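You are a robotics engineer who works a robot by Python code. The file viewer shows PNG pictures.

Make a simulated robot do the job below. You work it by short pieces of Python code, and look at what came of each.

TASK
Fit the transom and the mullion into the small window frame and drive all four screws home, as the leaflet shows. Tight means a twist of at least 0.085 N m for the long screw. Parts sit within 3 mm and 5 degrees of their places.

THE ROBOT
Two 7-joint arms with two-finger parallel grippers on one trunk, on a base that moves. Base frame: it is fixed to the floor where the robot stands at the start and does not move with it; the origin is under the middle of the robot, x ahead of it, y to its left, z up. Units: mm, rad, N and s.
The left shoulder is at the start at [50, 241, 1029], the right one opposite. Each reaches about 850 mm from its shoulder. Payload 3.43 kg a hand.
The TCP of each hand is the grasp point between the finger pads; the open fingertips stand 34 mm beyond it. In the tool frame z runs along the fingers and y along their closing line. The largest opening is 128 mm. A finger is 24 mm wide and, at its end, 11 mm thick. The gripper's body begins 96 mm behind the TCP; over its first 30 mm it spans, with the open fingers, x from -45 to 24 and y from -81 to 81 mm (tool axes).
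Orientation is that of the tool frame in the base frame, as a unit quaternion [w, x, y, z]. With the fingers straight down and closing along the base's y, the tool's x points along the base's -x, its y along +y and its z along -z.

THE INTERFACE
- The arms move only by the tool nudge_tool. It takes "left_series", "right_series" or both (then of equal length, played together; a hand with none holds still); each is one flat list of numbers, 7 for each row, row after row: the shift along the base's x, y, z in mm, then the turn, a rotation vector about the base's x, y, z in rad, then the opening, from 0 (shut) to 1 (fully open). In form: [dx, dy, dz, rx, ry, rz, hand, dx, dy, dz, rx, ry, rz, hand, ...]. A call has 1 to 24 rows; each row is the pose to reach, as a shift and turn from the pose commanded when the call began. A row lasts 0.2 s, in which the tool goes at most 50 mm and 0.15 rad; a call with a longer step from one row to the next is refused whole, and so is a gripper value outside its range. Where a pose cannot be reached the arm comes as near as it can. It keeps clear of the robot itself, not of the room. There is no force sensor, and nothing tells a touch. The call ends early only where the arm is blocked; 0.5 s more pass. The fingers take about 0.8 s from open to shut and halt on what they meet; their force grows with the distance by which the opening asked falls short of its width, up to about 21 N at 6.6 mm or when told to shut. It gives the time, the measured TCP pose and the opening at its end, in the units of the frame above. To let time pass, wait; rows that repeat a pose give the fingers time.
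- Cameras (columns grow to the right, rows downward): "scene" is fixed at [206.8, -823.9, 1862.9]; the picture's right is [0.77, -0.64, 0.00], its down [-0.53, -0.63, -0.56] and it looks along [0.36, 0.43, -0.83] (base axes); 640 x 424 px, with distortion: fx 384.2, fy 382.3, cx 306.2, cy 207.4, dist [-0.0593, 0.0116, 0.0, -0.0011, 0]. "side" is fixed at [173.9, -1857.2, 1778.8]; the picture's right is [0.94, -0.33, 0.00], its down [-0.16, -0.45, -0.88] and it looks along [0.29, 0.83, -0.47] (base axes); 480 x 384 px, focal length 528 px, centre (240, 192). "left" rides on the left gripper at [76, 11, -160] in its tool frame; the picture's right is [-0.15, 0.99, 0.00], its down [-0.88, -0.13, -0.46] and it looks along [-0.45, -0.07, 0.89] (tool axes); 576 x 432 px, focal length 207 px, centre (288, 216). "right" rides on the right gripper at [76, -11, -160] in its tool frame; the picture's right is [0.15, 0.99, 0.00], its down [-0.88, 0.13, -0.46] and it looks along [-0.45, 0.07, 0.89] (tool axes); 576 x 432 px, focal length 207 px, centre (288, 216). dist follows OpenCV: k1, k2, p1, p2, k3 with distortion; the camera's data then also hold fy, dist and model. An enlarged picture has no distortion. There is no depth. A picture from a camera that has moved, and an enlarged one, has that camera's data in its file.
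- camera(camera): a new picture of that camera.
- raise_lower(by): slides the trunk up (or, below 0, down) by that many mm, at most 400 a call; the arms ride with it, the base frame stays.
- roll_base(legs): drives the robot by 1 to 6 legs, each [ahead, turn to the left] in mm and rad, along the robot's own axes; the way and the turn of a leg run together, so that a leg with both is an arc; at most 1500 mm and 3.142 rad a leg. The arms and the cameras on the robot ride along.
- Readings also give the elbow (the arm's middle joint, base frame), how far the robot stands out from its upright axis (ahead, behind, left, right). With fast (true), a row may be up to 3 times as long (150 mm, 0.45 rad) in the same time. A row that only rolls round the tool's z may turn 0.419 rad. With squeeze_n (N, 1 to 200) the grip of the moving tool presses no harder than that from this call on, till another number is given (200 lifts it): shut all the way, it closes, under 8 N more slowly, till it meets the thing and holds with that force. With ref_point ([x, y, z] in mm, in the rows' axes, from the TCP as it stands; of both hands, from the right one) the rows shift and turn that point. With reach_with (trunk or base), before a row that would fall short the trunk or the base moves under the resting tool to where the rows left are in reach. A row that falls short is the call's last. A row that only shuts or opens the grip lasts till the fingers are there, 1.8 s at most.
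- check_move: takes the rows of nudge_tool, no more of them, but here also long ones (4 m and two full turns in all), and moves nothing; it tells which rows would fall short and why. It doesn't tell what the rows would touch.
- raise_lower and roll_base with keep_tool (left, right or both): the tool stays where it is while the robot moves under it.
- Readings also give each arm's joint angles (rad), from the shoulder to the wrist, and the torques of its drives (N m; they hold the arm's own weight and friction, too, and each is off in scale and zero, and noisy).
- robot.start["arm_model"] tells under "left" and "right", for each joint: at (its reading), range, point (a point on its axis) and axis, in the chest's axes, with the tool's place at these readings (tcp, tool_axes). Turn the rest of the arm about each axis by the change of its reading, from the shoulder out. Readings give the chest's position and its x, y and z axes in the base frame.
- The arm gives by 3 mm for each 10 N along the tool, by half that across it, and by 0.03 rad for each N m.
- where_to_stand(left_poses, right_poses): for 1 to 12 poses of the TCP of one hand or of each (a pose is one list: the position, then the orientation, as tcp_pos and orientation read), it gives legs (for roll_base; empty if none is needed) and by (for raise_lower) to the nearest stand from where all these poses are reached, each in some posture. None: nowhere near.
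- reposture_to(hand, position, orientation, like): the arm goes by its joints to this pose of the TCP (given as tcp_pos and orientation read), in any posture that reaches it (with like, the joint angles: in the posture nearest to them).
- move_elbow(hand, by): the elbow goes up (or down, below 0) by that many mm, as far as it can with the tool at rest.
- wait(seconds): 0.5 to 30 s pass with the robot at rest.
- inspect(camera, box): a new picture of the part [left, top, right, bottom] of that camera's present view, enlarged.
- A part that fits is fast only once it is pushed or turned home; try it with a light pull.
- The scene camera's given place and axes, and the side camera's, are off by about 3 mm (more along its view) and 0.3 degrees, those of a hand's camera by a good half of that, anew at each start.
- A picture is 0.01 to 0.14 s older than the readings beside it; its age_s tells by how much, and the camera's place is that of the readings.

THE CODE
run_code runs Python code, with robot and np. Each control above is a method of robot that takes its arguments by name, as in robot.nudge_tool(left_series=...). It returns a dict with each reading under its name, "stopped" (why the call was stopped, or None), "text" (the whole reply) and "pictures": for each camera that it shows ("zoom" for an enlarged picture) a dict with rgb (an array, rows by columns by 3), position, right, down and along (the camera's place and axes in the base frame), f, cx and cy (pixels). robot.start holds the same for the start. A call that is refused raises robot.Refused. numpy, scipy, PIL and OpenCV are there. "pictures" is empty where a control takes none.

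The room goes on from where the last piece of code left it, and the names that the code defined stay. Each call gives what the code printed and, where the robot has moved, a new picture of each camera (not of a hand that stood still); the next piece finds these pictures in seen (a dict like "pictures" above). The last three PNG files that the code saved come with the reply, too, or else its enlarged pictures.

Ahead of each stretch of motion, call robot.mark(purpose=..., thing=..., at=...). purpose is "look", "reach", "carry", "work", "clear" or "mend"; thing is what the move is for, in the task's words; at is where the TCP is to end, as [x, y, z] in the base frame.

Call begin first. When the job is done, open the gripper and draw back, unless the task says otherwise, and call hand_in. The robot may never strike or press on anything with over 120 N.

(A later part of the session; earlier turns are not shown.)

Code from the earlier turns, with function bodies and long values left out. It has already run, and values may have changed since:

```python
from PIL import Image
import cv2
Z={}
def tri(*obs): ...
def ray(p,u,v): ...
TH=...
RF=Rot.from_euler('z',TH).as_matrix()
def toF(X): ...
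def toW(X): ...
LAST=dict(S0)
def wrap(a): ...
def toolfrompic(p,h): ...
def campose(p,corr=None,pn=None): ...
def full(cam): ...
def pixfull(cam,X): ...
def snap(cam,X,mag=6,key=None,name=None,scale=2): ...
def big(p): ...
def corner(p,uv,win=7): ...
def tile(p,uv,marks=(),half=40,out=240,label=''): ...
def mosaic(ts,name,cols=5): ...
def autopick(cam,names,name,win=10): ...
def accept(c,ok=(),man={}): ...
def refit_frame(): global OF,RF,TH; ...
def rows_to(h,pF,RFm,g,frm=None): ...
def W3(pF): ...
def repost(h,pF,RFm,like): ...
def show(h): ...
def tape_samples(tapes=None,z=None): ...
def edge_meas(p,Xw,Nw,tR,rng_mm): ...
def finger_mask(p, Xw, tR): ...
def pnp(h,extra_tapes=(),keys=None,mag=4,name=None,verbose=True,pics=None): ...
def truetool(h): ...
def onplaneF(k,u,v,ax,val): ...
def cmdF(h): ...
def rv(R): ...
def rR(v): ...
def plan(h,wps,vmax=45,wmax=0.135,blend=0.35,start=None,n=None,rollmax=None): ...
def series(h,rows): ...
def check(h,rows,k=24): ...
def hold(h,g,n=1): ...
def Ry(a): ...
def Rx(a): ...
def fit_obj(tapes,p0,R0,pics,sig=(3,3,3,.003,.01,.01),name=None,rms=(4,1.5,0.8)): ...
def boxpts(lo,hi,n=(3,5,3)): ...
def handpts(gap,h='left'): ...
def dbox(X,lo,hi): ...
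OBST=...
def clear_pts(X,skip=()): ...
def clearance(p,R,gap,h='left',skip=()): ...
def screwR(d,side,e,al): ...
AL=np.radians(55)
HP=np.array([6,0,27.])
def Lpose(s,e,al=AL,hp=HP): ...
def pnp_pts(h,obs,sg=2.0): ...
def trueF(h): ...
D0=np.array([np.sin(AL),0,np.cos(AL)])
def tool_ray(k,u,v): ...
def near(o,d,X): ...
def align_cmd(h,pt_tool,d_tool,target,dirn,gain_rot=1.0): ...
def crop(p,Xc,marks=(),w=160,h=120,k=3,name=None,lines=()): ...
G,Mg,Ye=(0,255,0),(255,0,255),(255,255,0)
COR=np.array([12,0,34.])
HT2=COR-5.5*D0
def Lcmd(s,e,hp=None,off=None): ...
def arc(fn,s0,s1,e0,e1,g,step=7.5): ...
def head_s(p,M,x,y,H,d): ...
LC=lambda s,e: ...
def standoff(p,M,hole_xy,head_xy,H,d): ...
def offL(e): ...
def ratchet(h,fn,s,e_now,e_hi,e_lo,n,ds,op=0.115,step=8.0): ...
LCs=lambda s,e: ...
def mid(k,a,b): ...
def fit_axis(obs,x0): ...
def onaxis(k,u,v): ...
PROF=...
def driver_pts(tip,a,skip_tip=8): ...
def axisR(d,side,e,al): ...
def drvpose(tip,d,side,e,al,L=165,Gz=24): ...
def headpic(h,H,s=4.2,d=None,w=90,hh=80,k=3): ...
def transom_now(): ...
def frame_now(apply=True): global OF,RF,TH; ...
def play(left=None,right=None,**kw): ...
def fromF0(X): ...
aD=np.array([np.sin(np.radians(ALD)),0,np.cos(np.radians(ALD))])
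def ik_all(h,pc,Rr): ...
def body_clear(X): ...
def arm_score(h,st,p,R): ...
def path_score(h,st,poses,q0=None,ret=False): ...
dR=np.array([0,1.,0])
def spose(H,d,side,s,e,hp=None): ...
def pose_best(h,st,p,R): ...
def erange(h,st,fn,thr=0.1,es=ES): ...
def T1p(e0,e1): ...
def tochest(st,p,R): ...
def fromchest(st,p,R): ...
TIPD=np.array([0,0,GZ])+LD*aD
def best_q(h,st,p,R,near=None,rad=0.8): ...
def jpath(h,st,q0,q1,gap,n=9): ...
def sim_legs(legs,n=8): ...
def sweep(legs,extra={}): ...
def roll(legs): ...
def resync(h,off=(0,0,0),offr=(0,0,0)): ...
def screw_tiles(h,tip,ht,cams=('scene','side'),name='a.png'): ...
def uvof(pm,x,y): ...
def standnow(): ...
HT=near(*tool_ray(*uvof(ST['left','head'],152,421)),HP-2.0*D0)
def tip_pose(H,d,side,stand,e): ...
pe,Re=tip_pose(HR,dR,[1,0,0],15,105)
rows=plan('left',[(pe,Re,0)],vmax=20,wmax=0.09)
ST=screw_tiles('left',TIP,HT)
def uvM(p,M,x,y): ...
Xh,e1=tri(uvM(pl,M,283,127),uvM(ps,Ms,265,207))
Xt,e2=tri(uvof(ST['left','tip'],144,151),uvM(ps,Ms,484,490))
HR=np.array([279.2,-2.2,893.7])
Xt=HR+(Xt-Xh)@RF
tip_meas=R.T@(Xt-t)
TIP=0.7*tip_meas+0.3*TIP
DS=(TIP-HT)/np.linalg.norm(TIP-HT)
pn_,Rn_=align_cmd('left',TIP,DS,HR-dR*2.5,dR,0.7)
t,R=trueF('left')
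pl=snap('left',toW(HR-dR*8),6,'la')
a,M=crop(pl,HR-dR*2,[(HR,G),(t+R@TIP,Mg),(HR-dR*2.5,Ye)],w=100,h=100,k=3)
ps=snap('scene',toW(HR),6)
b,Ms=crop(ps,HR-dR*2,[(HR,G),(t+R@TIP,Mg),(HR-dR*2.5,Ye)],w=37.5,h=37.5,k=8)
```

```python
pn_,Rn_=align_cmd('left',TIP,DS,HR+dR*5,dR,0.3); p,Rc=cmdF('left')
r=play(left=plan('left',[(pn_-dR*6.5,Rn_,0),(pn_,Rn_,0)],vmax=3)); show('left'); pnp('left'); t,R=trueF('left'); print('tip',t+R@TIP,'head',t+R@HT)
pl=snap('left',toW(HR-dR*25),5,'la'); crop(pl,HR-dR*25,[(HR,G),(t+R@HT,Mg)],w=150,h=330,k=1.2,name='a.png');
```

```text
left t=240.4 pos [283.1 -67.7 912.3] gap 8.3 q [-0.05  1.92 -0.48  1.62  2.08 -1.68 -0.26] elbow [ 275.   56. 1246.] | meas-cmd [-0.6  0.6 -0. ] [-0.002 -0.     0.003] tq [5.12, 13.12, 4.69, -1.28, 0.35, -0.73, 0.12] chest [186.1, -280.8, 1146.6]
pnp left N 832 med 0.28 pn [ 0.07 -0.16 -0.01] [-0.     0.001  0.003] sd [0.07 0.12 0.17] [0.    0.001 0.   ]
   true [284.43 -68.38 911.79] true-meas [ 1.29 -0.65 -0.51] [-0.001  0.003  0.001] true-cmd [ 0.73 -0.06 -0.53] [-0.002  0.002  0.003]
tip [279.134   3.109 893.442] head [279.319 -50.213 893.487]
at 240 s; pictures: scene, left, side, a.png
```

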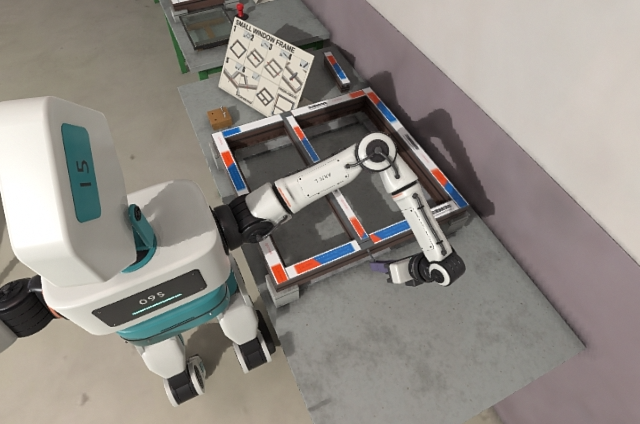

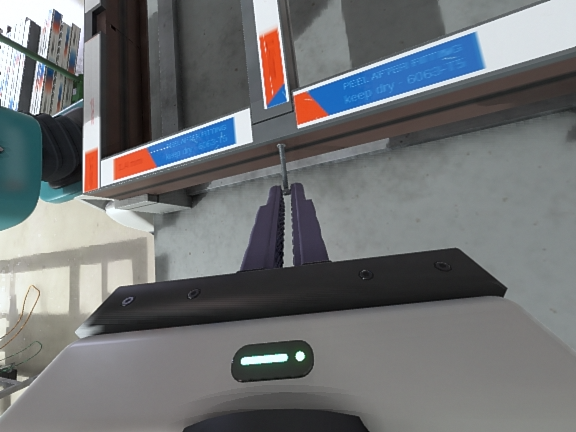

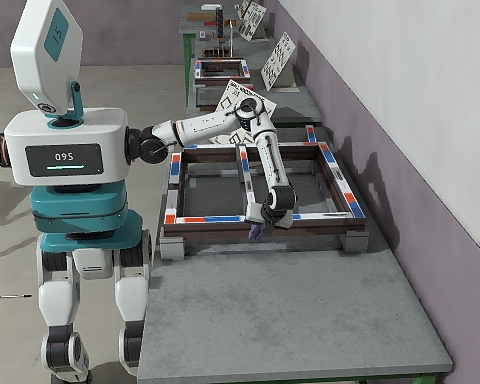

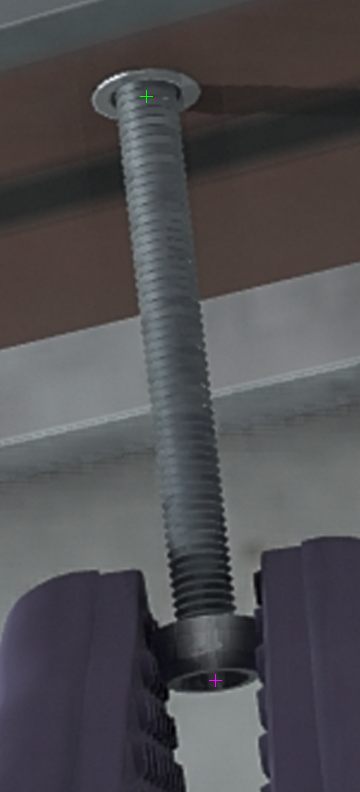

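```python
pn_,Rn_=align_cmd('left',HT,DS,HR-dR*12.6,dR,0.0); p,Rc=cmdF('left'); pn_[[0,2]]=p[[0,2]]+0.6*(pn_-p)[[0,2]]
r=play(left=plan('left',[(pn_,Rn_,0)],vmax=6)); pnp('left'); t,R=trueF('left'); print('head',t+R@HT); a=headpic('left',HR,w=130,hh=200,k=1.5)
class Turner:
    def __init__(s,h,H,d,side): s.h=h; s.H=np.array(H,float); s.d=np.array(d,float); s.side=side; s.tab={}; s.smin=6.2
    def learn(s,e):
        t,R=trueF(s.h); p,Rc=cmdF(s.h); o=(t+R@HT2)-(p+Rc@HT2); s.tab[e]=o if e not in s.tab else 0.5*(o+s.tab[e]); print('  off',e,o.round(2),'grip point',(t+R@HT2-s.H).round(2))
    def __call__(s,st,e):
        es=sorted(s.tab); o=np.array([np.interp(e,es,[s.tab[k][i] for k in es]) for i in range(3)])
        p,R=spose(s.H,s.d,s.side,max(st,s.smin),e); return p-o,R
TR_=Turner('left',HR,dR,[1,0,0]); TR_.learn(105)
robot.mark(purpose='work',thing='screw',at=W3(TR_(12,130)[0]))
p,Rc=cmdF('left')
r=play(left=[(p,Rc,0.12)]+arc(TR_,8,12.6,105,22,0.12,8)); show('left'); pnp('left'); TR_.learn(22)
b=headpic('left',HR,w=130,hh=200,k=1.5); mosaic([a,b],'a.png',2)
```

```text
pnp left N 817 med 0.18 pn [-0.31  0.49 -0.46] [0.001 0.001 0.003] sd [0.07 0.09 0.16] [0.    0.001 0.   ]
   true [283.99 -32.51 911.46] true-meas [ 0.4  -0.8   0.86] [0.    0.003 0.001] true-cmd [ 0.37  0.4  -0.99] [-0.001  0.003  0.003]
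head [278.881 -14.33  893.169]
  off 105 [ 0.24  0.35 -1.01] grip point [-1.05 -6.88 -2.84]
left t=246.0 pos [259.1 -38.  900.9] gap 15.0 q [-1.03  2.38  0.07  2.18  1.56 -1.7   1.52] elbow [ 198. -123. 1245.] | meas-cmd [-0.4  0.9 -1.7] [ 0.    -0.001  0.002] tq [8.94, 3.82, 1.53, 0.88, 0.38, -1.1, 0.17] chest [186.2, -280.8, 1146.2]
pnp left N 641 med 0.09 pn [1.23 1.36 0.24] [-0.001  0.001  0.004] sd [0.35 0.1  0.15] [0.001 0.001 0.001]
   true [259.19 -38.44 901.12] true-meas [ 0.1  -0.39  0.22] [0.002 0.003 0.004] true-cmd [-0.32  0.54 -1.45] [0.002 0.002 0.006]
  off 22 [-0.47  0.67 -1.43] grip point [ -0.72 -12.28  -0.42]
at 246 s; pictures: scene, left, side, a.png
```

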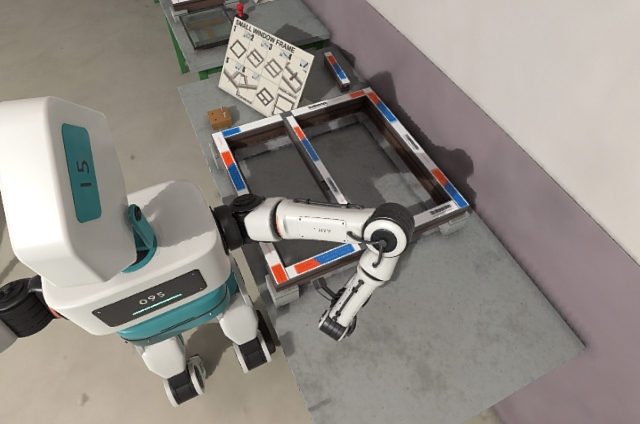

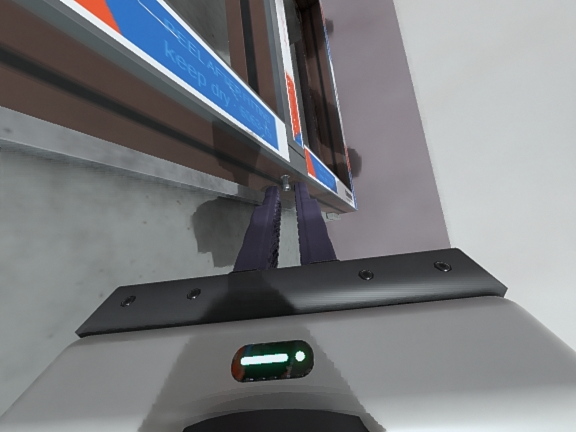

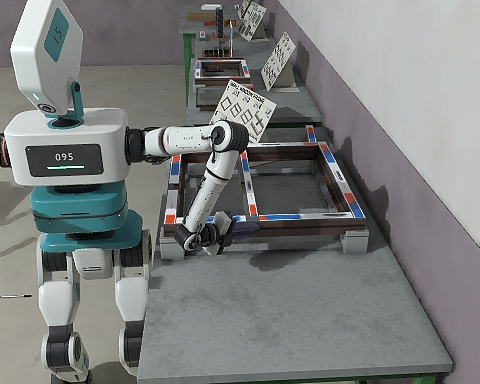

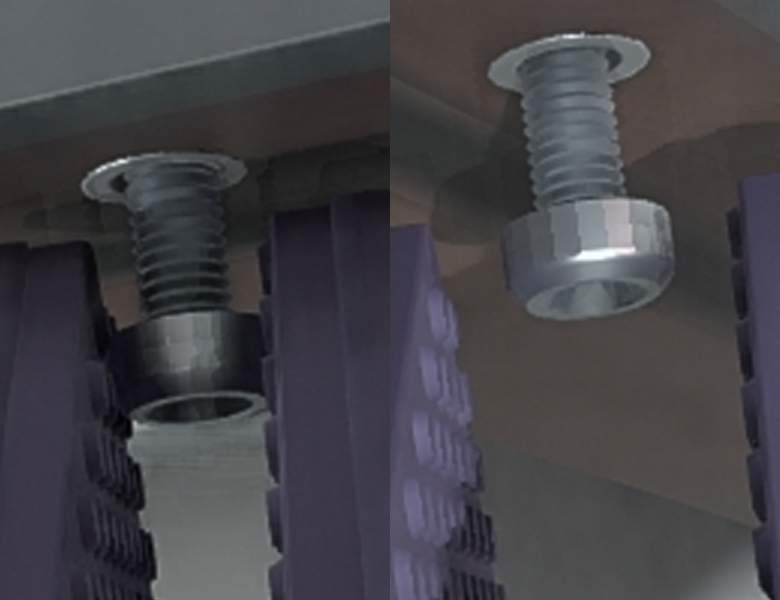

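```python
def headpic(h,H=None,w=90,hh=80,k=3,ret=False):
    t,R=trueF(h); Xc=t+R@(COR-4.2*D0); p=snap(h,toW(Xc),6); im,M=crop(p,Xc,w=w,h=hh,k=k)
    return (im,p,M) if ret else im
TR_.tab[135]=TR_.tab[105].copy()
r=play(left=[(*TR_(12.7,22),0.12),(*TR_(12.7,22),0.0)]+arc(TR_,10.6,7.8,22,133,0.0,7.5)); show('left'); pnp('left')
t,R=trueF('left'); print('grip point',t+R@HT2-HR)
im,pl,M=headpic('left',w=130,hh=200,k=2,ret=True); Image.fromarray(im).save('a.png')
```

```text
left t=250.3 pos [293.3 -36.9 908.4] gap 7.8 q [ 0.07  1.71 -0.61  1.27  2.18 -1.99 -0.71] elbow [ 292.   67. 1178.] | meas-cmd [ 0.1 -2.7 -1.6] [-0.008  0.009  0.006] tq [2.44, 15.04, 2.75, -0.87, -0.51, -1.31, 0.08] chest [184.8, -282.1, 1146.5]
pnp left N 478 med 0.09 pn [-1.08  1.59 -0.41] [ 0.001 -0.002  0.002] sd [0.19 0.2  0.25] [0.001 0.001 0.001]
   true [292.85 -36.4  908.56] true-meas [-0.47  0.51  0.16] [-0.003 -0.001 -0.   ] true-cmd [-0.41 -2.22 -1.49] [-0.011  0.008  0.005]
grip point [ -0.894 -10.616  -0.627]
at 250 s; pictures: scene, left, side, a.png
```

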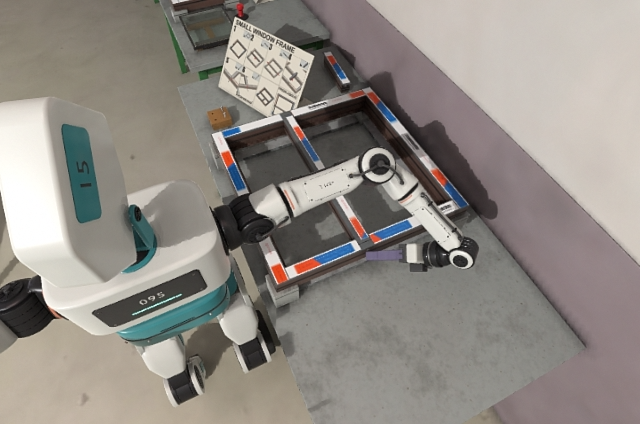

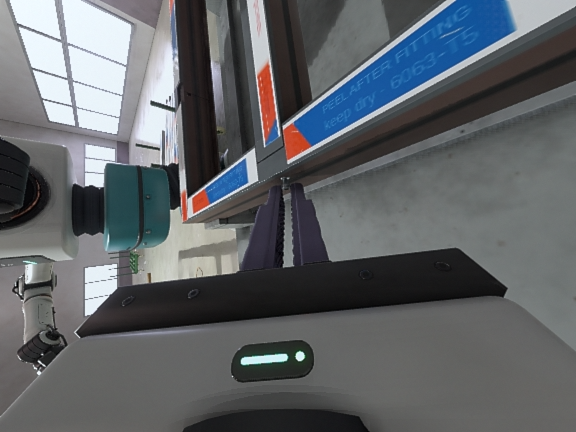

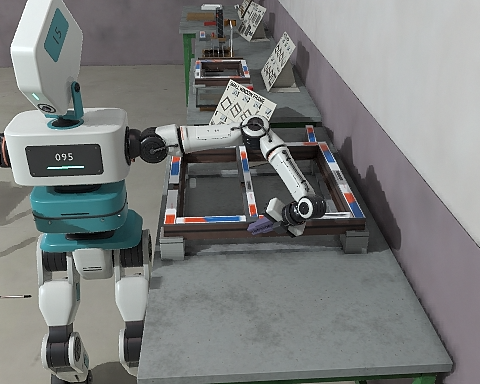

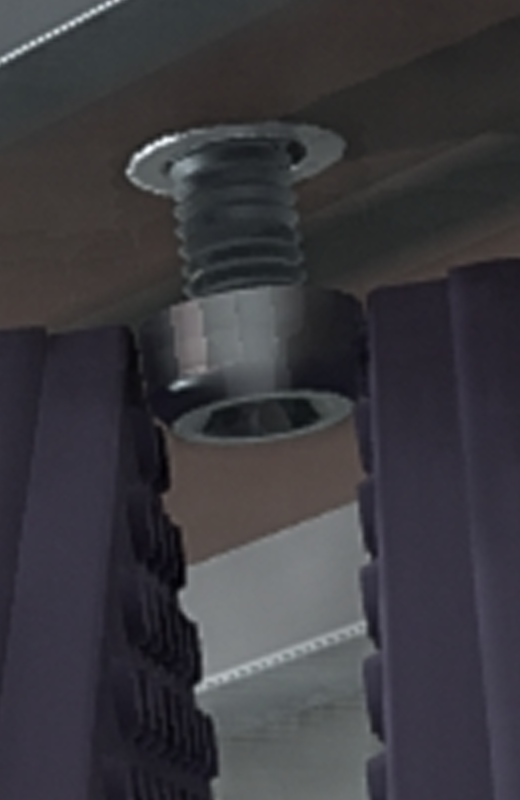

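```python
def ratchet2(T,s,e_now,e0,e1,n,ds,op=0.115,step=8.0,push=0.3,pics=None,relearn=True):
    h=T.h
    for i in range(n):
        r=play(**{h:[(*T(s,e_now),op)]+arc(T,s,s,e_now,e0,op,step)})
        if r.get('stopped'): e_now=None; break
        if relearn and pnp(h,verbose=False) is not None:
            t,R=trueF(h); p,Rc=cmdF(h); o=(t+R@HT2)-(p+Rc@HT2); k=min(T.tab,key=lambda k:abs(k-e0)); dl=np.clip(o-T.tab[k],-1.5,1.5)*0.6
            for k in T.tab: T.tab[k]=T.tab[k]+dl
        if pics is not None: pics.append(headpic(h,w=75,hh=130,k=1.6))
        r=play(**{h:[(*T(s,e0),0.0)]+arc(T,s-push*0.5,s-ds-push,e0,e1,0.0,step)}); s-=ds; e_now=e1
        if pics is not None: pics.append(headpic(h,w=75,hh=130,k=1.6))
        print('  t',LAST['t'],'gap',LAST[h+'_finger_gap'],'q',np.round(LAST[h+'_joint angles'],2),'off',T.tab[min(T.tab)].round(1))
        if r.get('stopped'): e_now=None; break
    return s,e_now
TR_.tab[135]=np.array([-0.2,0.4,-1.3])
pics=[]
r=play(left=[(*TR_(10.4,133),0.0)])
sR,eR=ratchet2(TR_,10.6,133,22,130,3,0.45,push=0.6,pics=pics); mosaic(pics,'a.png',6); print(sR)
```

```text
t 259.0 gap 8.0 q [ 0.05  1.74 -0.61  1.32  2.18 -1.95 -0.67] off [-0.4  0.5 -1.1]
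  t 267.1 gap 8.0 q [ 0.06  1.75 -0.63  1.32  2.18 -1.94 -0.67] off [-0.6  0.5 -1.4]
  t 275.2 gap 7.9 q [ 0.08  1.75 -0.64  1.32  2.19 -1.94 -0.67] off [-0.7  0.4 -1.3]
9.250000000000002
at 275 s; pictures: scene, left, side, a.png
```

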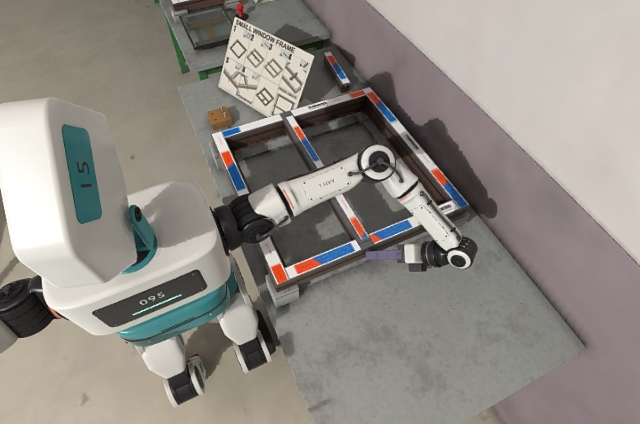

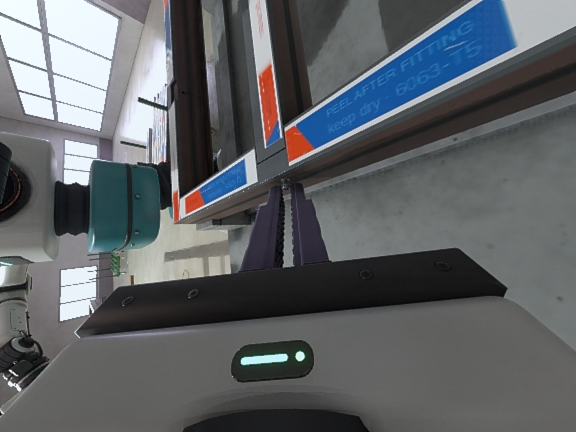

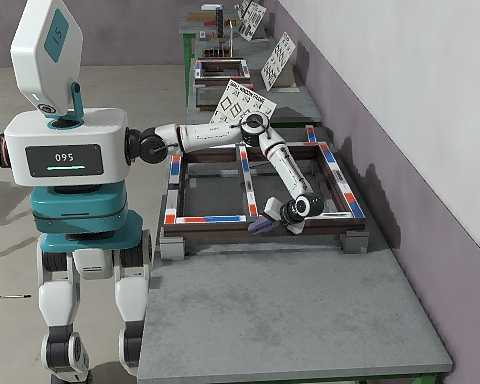

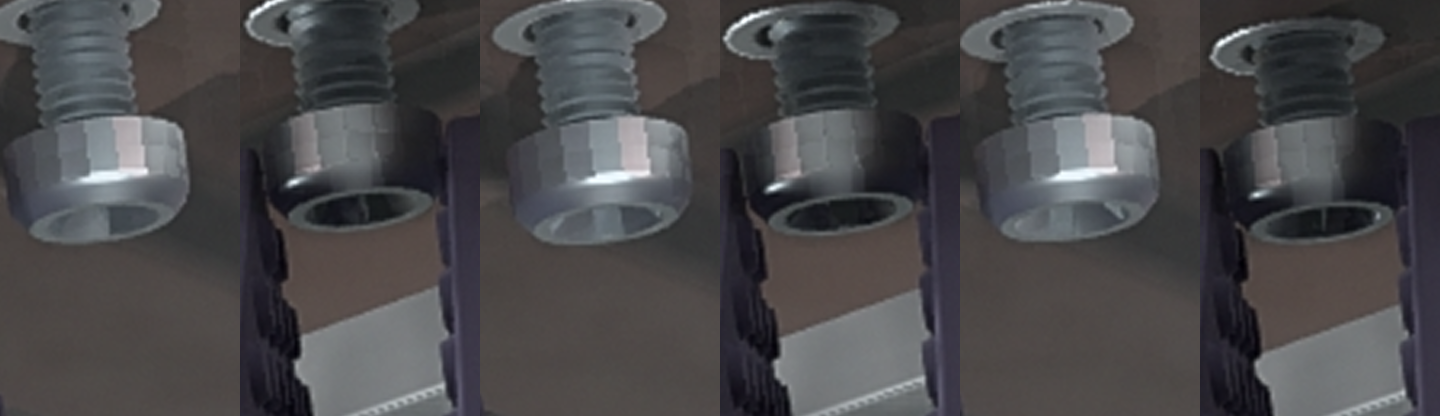

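```python
sR,eR=ratchet2(TR_,9.1,eR,22,130,9,0.43,push=0.2)
pics=[]
if eR: sR,eR=ratchet2(TR_,sR,eR,22,130,2,0.43,push=0.2,pics=pics); mosaic(pics,'a.png',4)
print(sR)
```

```text
t 283.4 gap 7.8 q [ 0.09  1.75 -0.65  1.33  2.18 -1.94 -0.67] off [-0.6  0.2 -1.5]
  t 291.7 gap 8.0 q [ 0.09  1.75 -0.65  1.32  2.18 -1.94 -0.67] off [-0.8  0.3 -1.5]
  t 300.2 gap 8.0 q [ 0.09  1.75 -0.66  1.33  2.18 -1.94 -0.67] off [-0.7  0.1 -1.6]
  t 308.2 gap 8.0 q [ 0.1   1.75 -0.66  1.32  2.19 -1.94 -0.67] off [-1.   0.4 -1.2]
  t 316.2 gap 7.9 q [ 0.08  1.76 -0.66  1.32  2.2  -1.93 -0.68] off [-1.   0.  -1.2]
  t 324.2 gap 8.1 q [ 0.11  1.75 -0.67  1.32  2.18 -1.94 -0.68] off [-1.   0.5 -1. ]
  t 332.6 gap 7.9 q [ 0.11  1.75 -0.68  1.33  2.18 -1.94 -0.68] off [-0.7  0.7 -1.1]
  t 340.8 gap 7.8 q [ 0.12  1.75 -0.68  1.32  2.18 -1.94 -0.68] off [-0.6  0.4 -1. ]
  t 348.8 gap 8.1 q [ 0.13  1.76 -0.69  1.34  2.18 -1.94 -0.67] off [-0.6  0.2 -1.1]
  t 356.8 gap 7.8 q [ 0.09  1.76 -0.66  1.33  2.19 -1.94 -0.68] off [-0.7  0.2 -0.8]
  t 364.9 gap 7.5 q [ 0.1   1.76 -0.67  1.33  2.19 -1.94 -0.68] off [-0.6  0.5 -1. ]
4.370000000000003
at 365 s; pictures: scene, left, side, a.png
```

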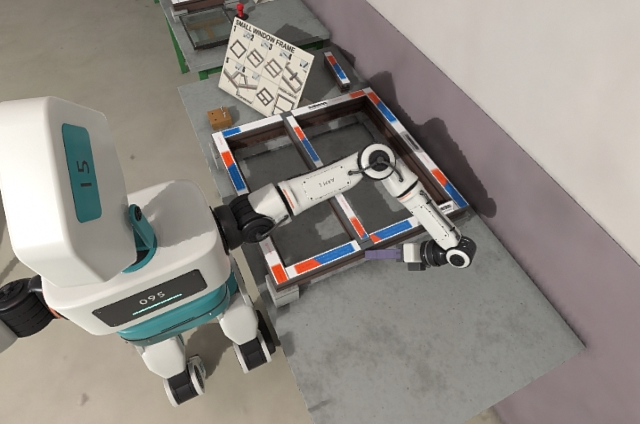

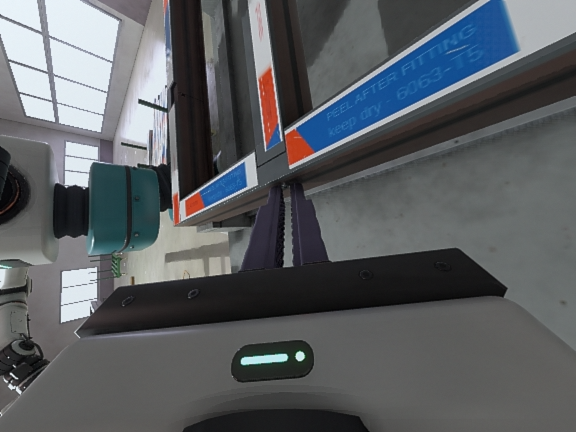

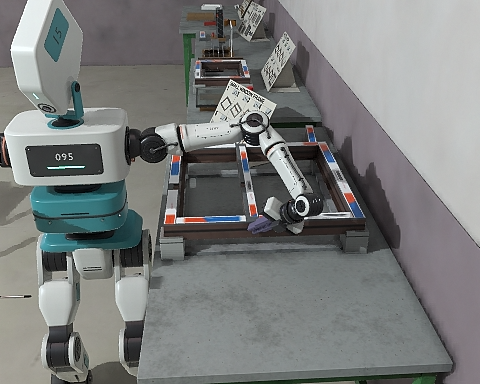

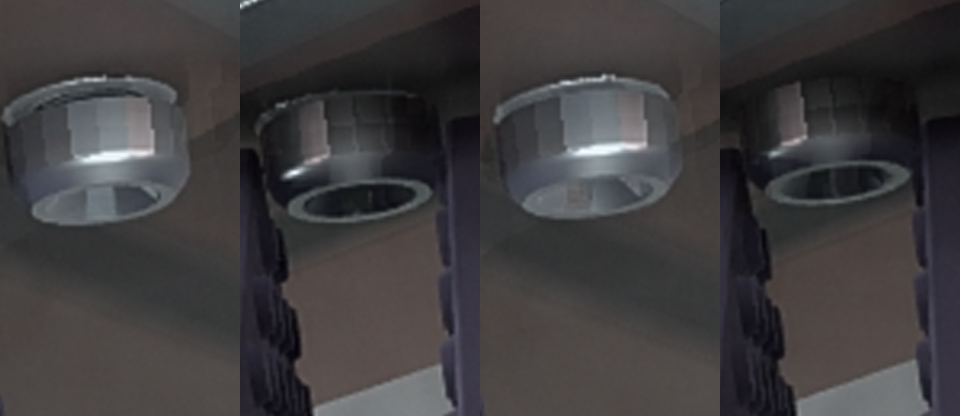

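```python
def enh(im,g=0.6):
    f=im.astype(np.float32); m=np.percentile(f,99.7); return (255*np.clip(f/m,0,1)**g).astype(np.uint8)
def phasepic(h): return enh(headpic(h,w=70,hh=65,k=3.2))
def seat_stroke(T,e_now,e0,e1,pics,op=0.115):
    h=T.h; r=play(**{h:[(*T(6.4,e_now),op)]+arc(T,6.4,6.2,e_now,e0,op,8)+[(*T(6.2,e0),0.0)]}); pnp(h,verbose=False); pics.append(phasepic(h))
    if r.get('stopped'): return None
    r=play(**{h:arc(T,6.2,6.2,e0,e1,0.0,8)}); pnp(h,verbose=False); pics.append(phasepic(h)); print('t',LAST['t'],'gap',LAST[h+'_finger_gap'])
    return None if r.get('stopped') else e1
pics=[]; eR=seat_stroke(TR_,eR,22,130,pics); mosaic(pics,'a.png',2)
```

```text
t 372.8 gap 7.2
at 373 s; pictures: scene, side, a.png
```

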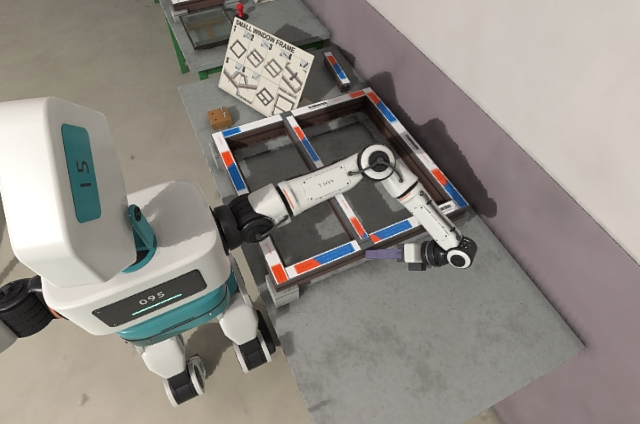

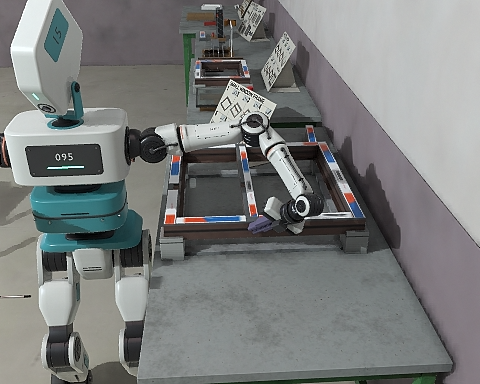

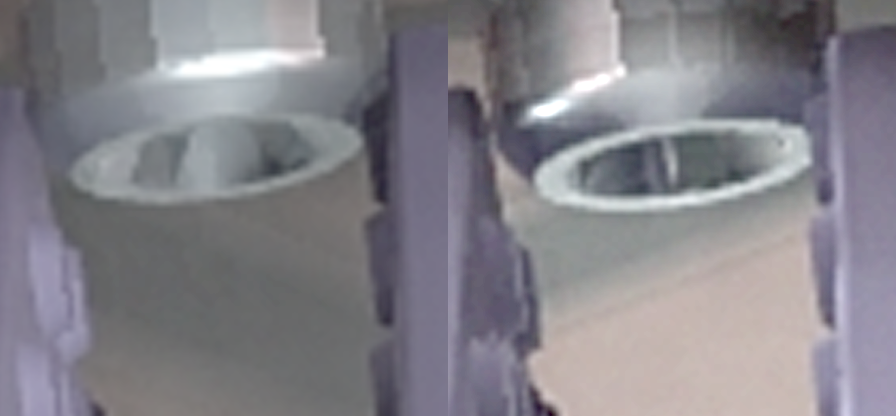

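```python
T=TR_; r=play(left=[(*T(6.4,130),0.115)]+arc(T,6.4,6.2,130,22,0.115,8)); pnp('left'); pics=[pics[0],phasepic('left')]
ps=snap('scene',toW(HR),6); pics.append(cv2.resize(enh(crop(ps,HR-dR*4,w=28,h=26,k=8)[0]),(448,416)))
ps=snap('side',toW(HR),6); pics.append(cv2.resize(enh(crop(ps,HR-dR*4,w=28,h=26,k=8)[0]),(448,416))); mosaic(pics,'a.png',2)
```

```text
pnp left N 630 med 0.08 pn [ 2.03  0.99 -0.71] [0.    0.002 0.003] sd [0.32 0.08 0.14] [0.001 0.001 0.001]
   true [260.15 -32.64 901.81] true-meas [ 0.55 -1.06  0.71] [-0.002  0.002 -0.002] true-cmd [-0.23  0.07 -0.75] [ 0.003 -0.004  0.004]
at 377 s; pictures: scene, left, side, a.png
```

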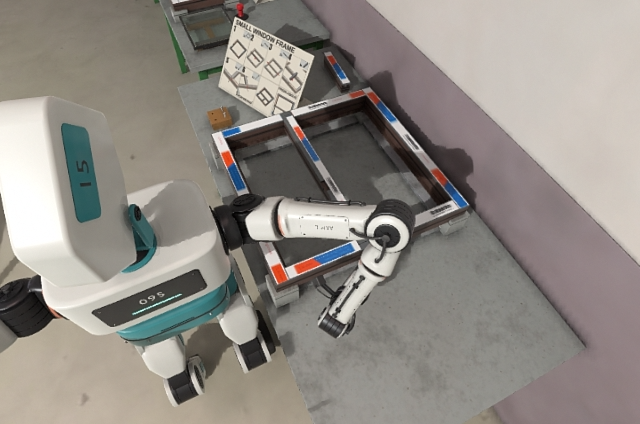

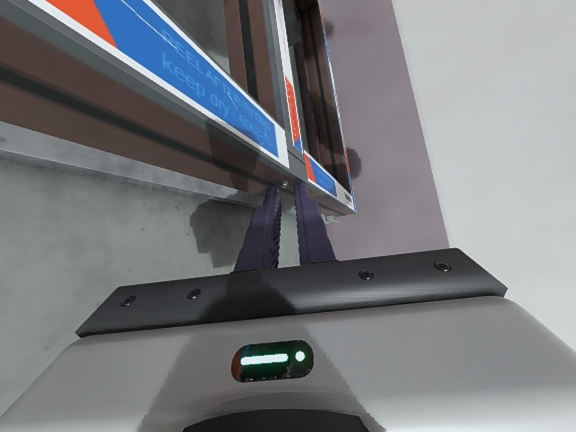

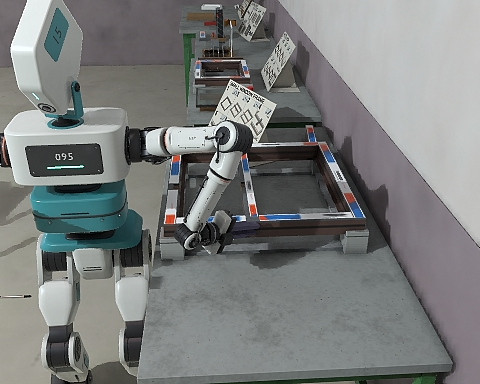

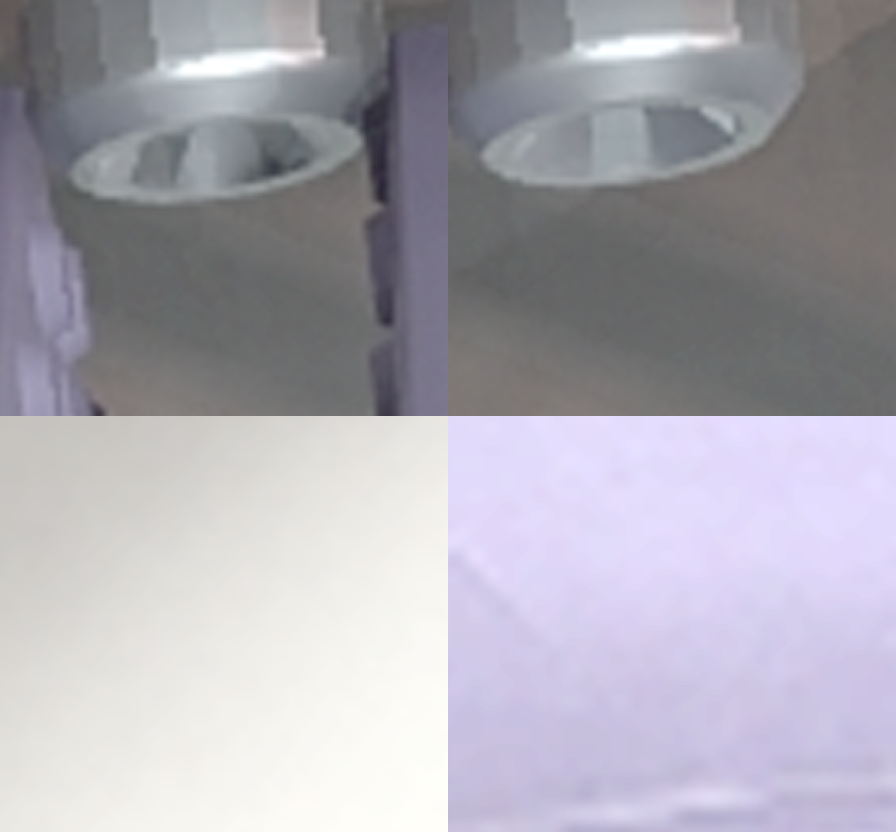

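```python
snap('scene',toW([630,878,820]),6,'sm','a.png')
snap('side',toW([630,900,830]),6,'dm','b.png')
ps=snap('scene',toW([265,248,905]),6,'sn'); 
crop(Z['sm'],[615,760,815],w=130,h=120,k=4,name='c.png');
```

```text
at 377 s; pictures: a.png, b.png, c.png
```

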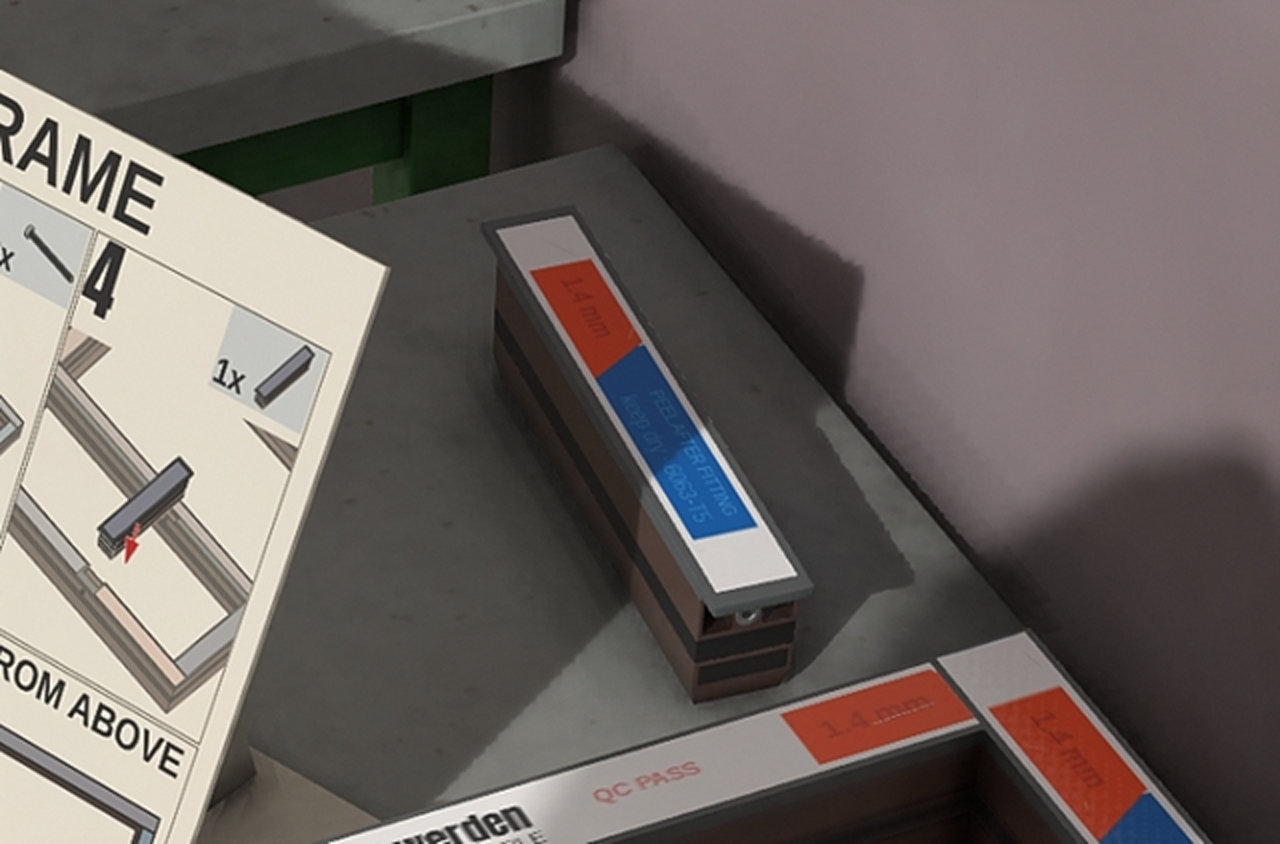

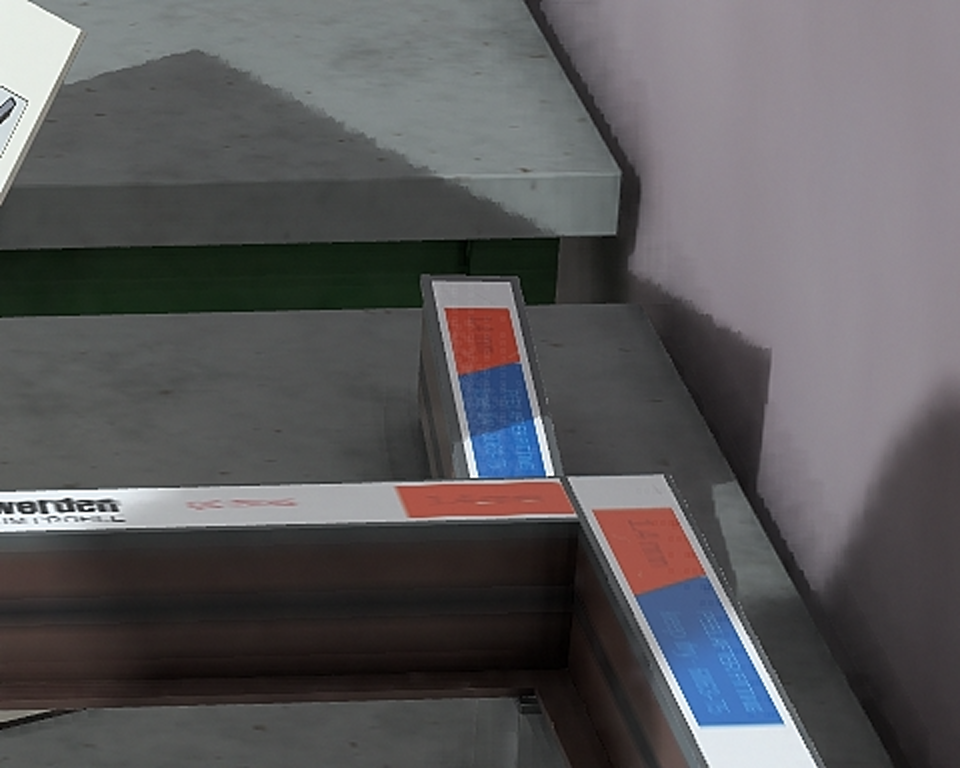

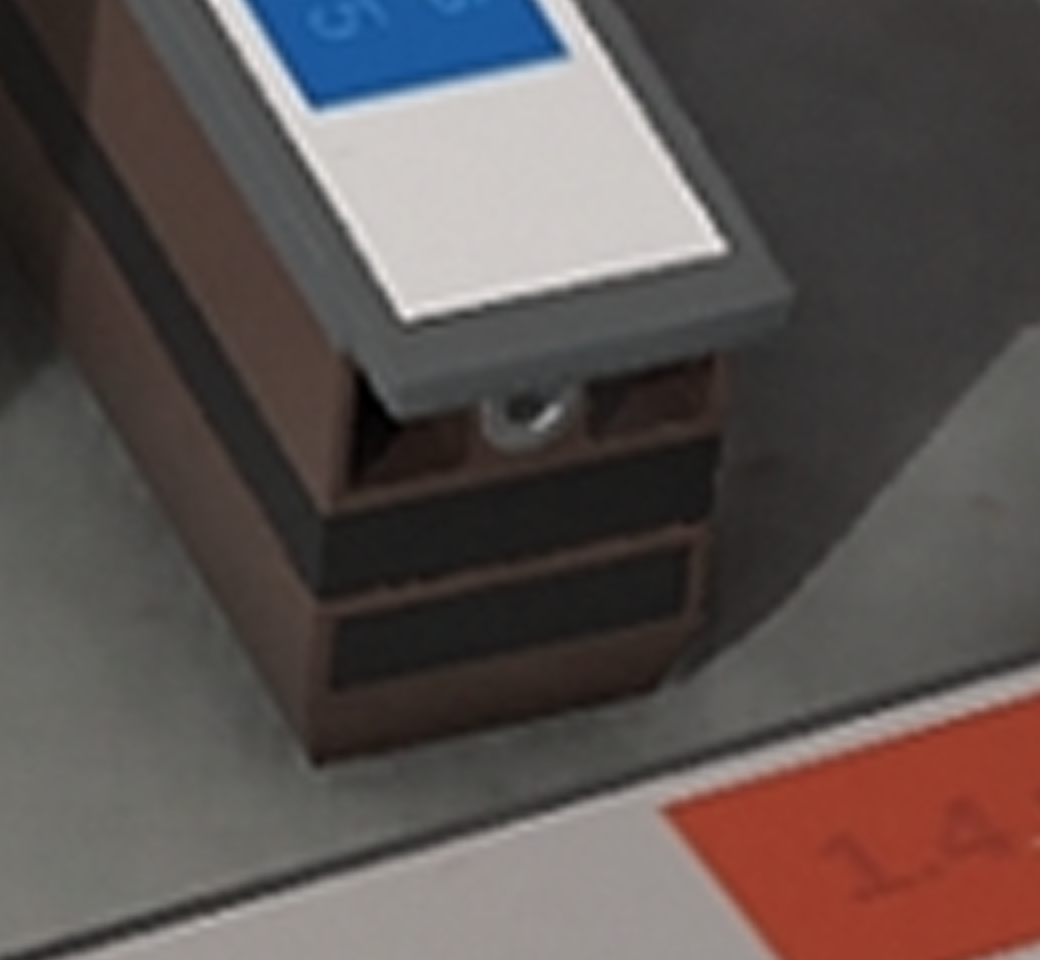

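```python
zt=834.8
C=[onplaneF('sm',*uv,2,zt) for uv in((483,222),(575,207),(713,601),(812,583))]; print(C)
Tp=[onplaneF('sm',*uv,2,zt) for uv in((496,231),(571,216),(718,592),(797,576))]; print(Tp)
md=(Tp[0]+Tp[1]-Tp[2]-Tp[3]); md/=np.linalg.norm(md); mw=np.array([md[1],-md[0],0]); MC=np.mean(C,0); print(MC,md,np.degrees(np.arctan2(md[0],md[1])))
for X in C+Tp: print(((X-MC)@md).round(1),((X-MC)@mw).round(1),end=' | ')
def onside(u,v):
    o,d=ray('sm',u,v); o=toF(o); d=d@RF; X=o+d*((-20-(o-MC)@mw)/(d@mw)); return round((X-MC)@md,1),round(X[2],1)
print(); print('near body end',onside(701,608),onside(695,640),onside(693,660),'far body end',onside(497,258),onside(495,300),onside(494,340),onside(493,370))
crop(Z['sm'],[635,990,820],w=100,h=110,k=4,name='a.png'); crop(Z['sn'],[265,248,905],w=130,h=100,k=4,name='b.png');
print([onplaneF('s9',*uv,2,834.8) for uv in((289,580),(441,512),(316,628),(470,558))])
```

```text
[array([ 624.08, 1004.31,  834.8 ]), array([661.86, 998.57, 834.8 ]), array([599.07, 758.55, 834.8 ]), array([637.06, 752.95, 834.8 ])]
[array([626.16, 996.8 , 834.8 ]), array([657.72, 993.78, 834.8 ]), array([603.12, 762.39, 834.8 ]), array([633.93, 758.77, 834.8 ])]
[630.518 878.595 834.8  ] [0.099 0.995 0.   ] 5.6970578357063975
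124.5 -18.9 | 122.5 19.3 | -122.6 -19.4 | -124.4 19.0 | 117.2 -16.1 | 117.3 15.6 | -118.4 -15.7 | -118.9 15.3 | 
near body end (np.float64(-114.2), np.float64(825.8)) (np.float64(-111.7), np.float64(809.7)) (np.float64(-111.6), np.float64(800.6)) far body end (np.float64(104.9), np.float64(831.5)) (np.float64(104.9), np.float64(812.9)) (np.float64(104.0), np.float64(795.5)) (np.float64(103.5), np.float64(782.1))
[array([ 316.16, -128.07,  834.8 ]), array([ 356.82, -128.3 ,  834.8 ]), array([ 315.59, -140.38,  834.8 ]), array([ 356.69, -140.49,  834.8 ])]
at 377 s; pictures: a.png, b.png
```

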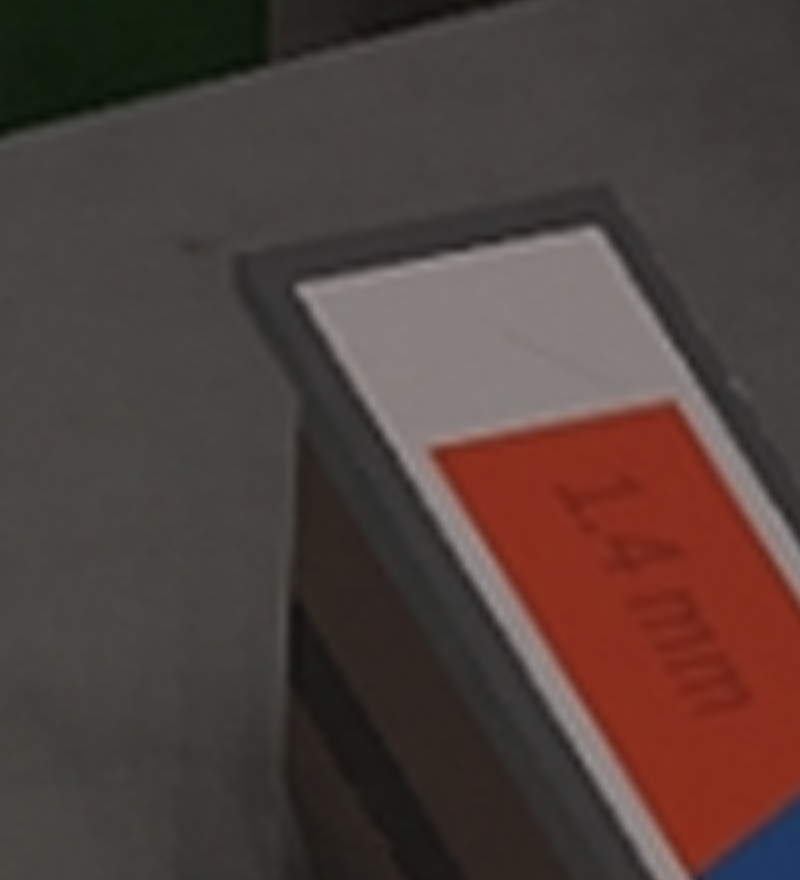

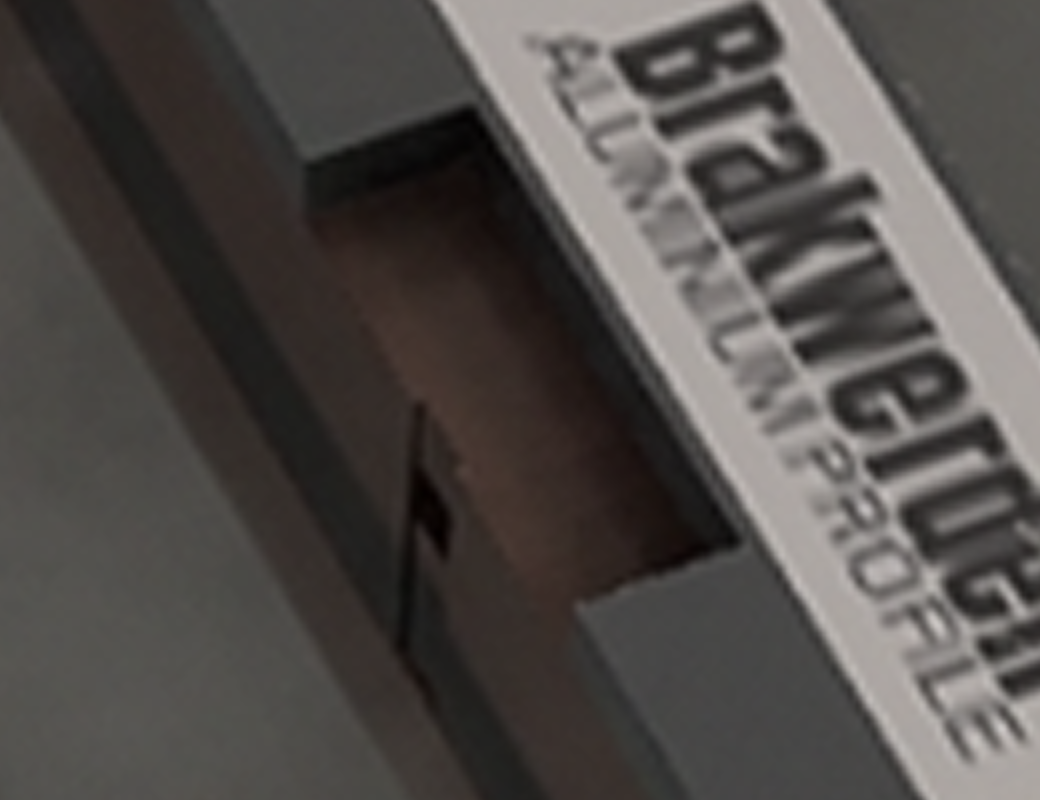

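```python
show('left'); show('right'); print(standnow())
a=robot.camera(camera='scene')['pictures']['scene']['rgb']; b=robot.camera(camera='side')['pictures']['side']['rgb']
Image.fromarray(cv2.resize(np.asarray(a).astype(np.uint8),None,fx=2,fy=2,interpolation=cv2.INTER_CUBIC)).save('a.png')
Image.fromarray(cv2.resize(np.asarray(b).astype(np.uint8),None,fx=2,fy=2,interpolation=cv2.INTER_CUBIC)).save('b.png')
c=robot.camera(camera='right')['pictures']['right']['rgb']
Image.fromarray(cv2.resize(np.asarray(c).astype(np.uint8),None,fx=2,fy=2,interpolation=cv2.INTER_CUBIC)).save('c.png')
print(PROF, TIPD, aD, OBST)
```

```text
left t=376.7 pos [259.6 -31.6 901.1] gap 14.3 q [-1.03  2.33  0.09  2.2   1.53 -1.74  1.53] elbow [ 210. -115. 1240.] | meas-cmd [-0.8  1.1 -1.5] [ 0.004 -0.006  0.006] tq [8.73, 3.84, 1.59, 1.39, 0.41, -1.06, 0.11] chest [184.2, -281.7, 1146.5]
right t=376.7 pos [-431.4 -433.9 1022.6] gap 32.7 q [ 1.93  1.14 -1.97  2.19 -2.31  0.66 -0.3 ] elbow [-769.  -89. 1191.] | meas-cmd [-4.   4.  -0.2] [-0.004 -0.001 -0.008] tq [9.99, -2.37, 7.23, -1.0, -0.55, -0.76, -0.02] chest [184.2, -281.7, 1146.5]
(np.float64(-261.8946624257372), np.float64(114.80396519661792), np.float64(-88.32919710298975), 1146.5)
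[(0, 0.5), (4, 2.5), (50, 2.6), (100, 2.6), (104, 10), (110, 13.5), (126, 12.3), (150, 15.3), (165, 16.3), (194, 16.5), (201, 14.5), (205, 9)] [152.985   0.     85.81 ] [0.927 0.    0.375] {'table': ([-40, -490, 740], [740, 1108, 780]), 'wall': ([745, -2000, 0], [900, 3000, 2500]), 'F': ([-0.5, -1.3, 850], [38, 617.5, 910]), 'B': ([600, -1.3, 850], [639, 617.5, 910]), 'R': ([0, -1.3, 850], [639, 37.3, 910]), 'L': ([0, 579, 850], [639, 617.5, 910]), 'T': ([258.7, 20, 854], [298.7, 597, 910]), 'jFR': ([-15, -15, 780], [60, 60, 867]), 'jFL': ([-15, 556, 780], [60, 632, 867]), 'jBR': ([579, -15, 780], [654, 60, 867]), 'jBL': ([579, 556, 780], [654, 632, 867]), 'block': ([30, 770, 780], [108, 846, 837.5]), 'mullion': ([595, 750, 780], [665, 1005, 835])}
at 377 s; pictures: a.png, b.png, c.png
```

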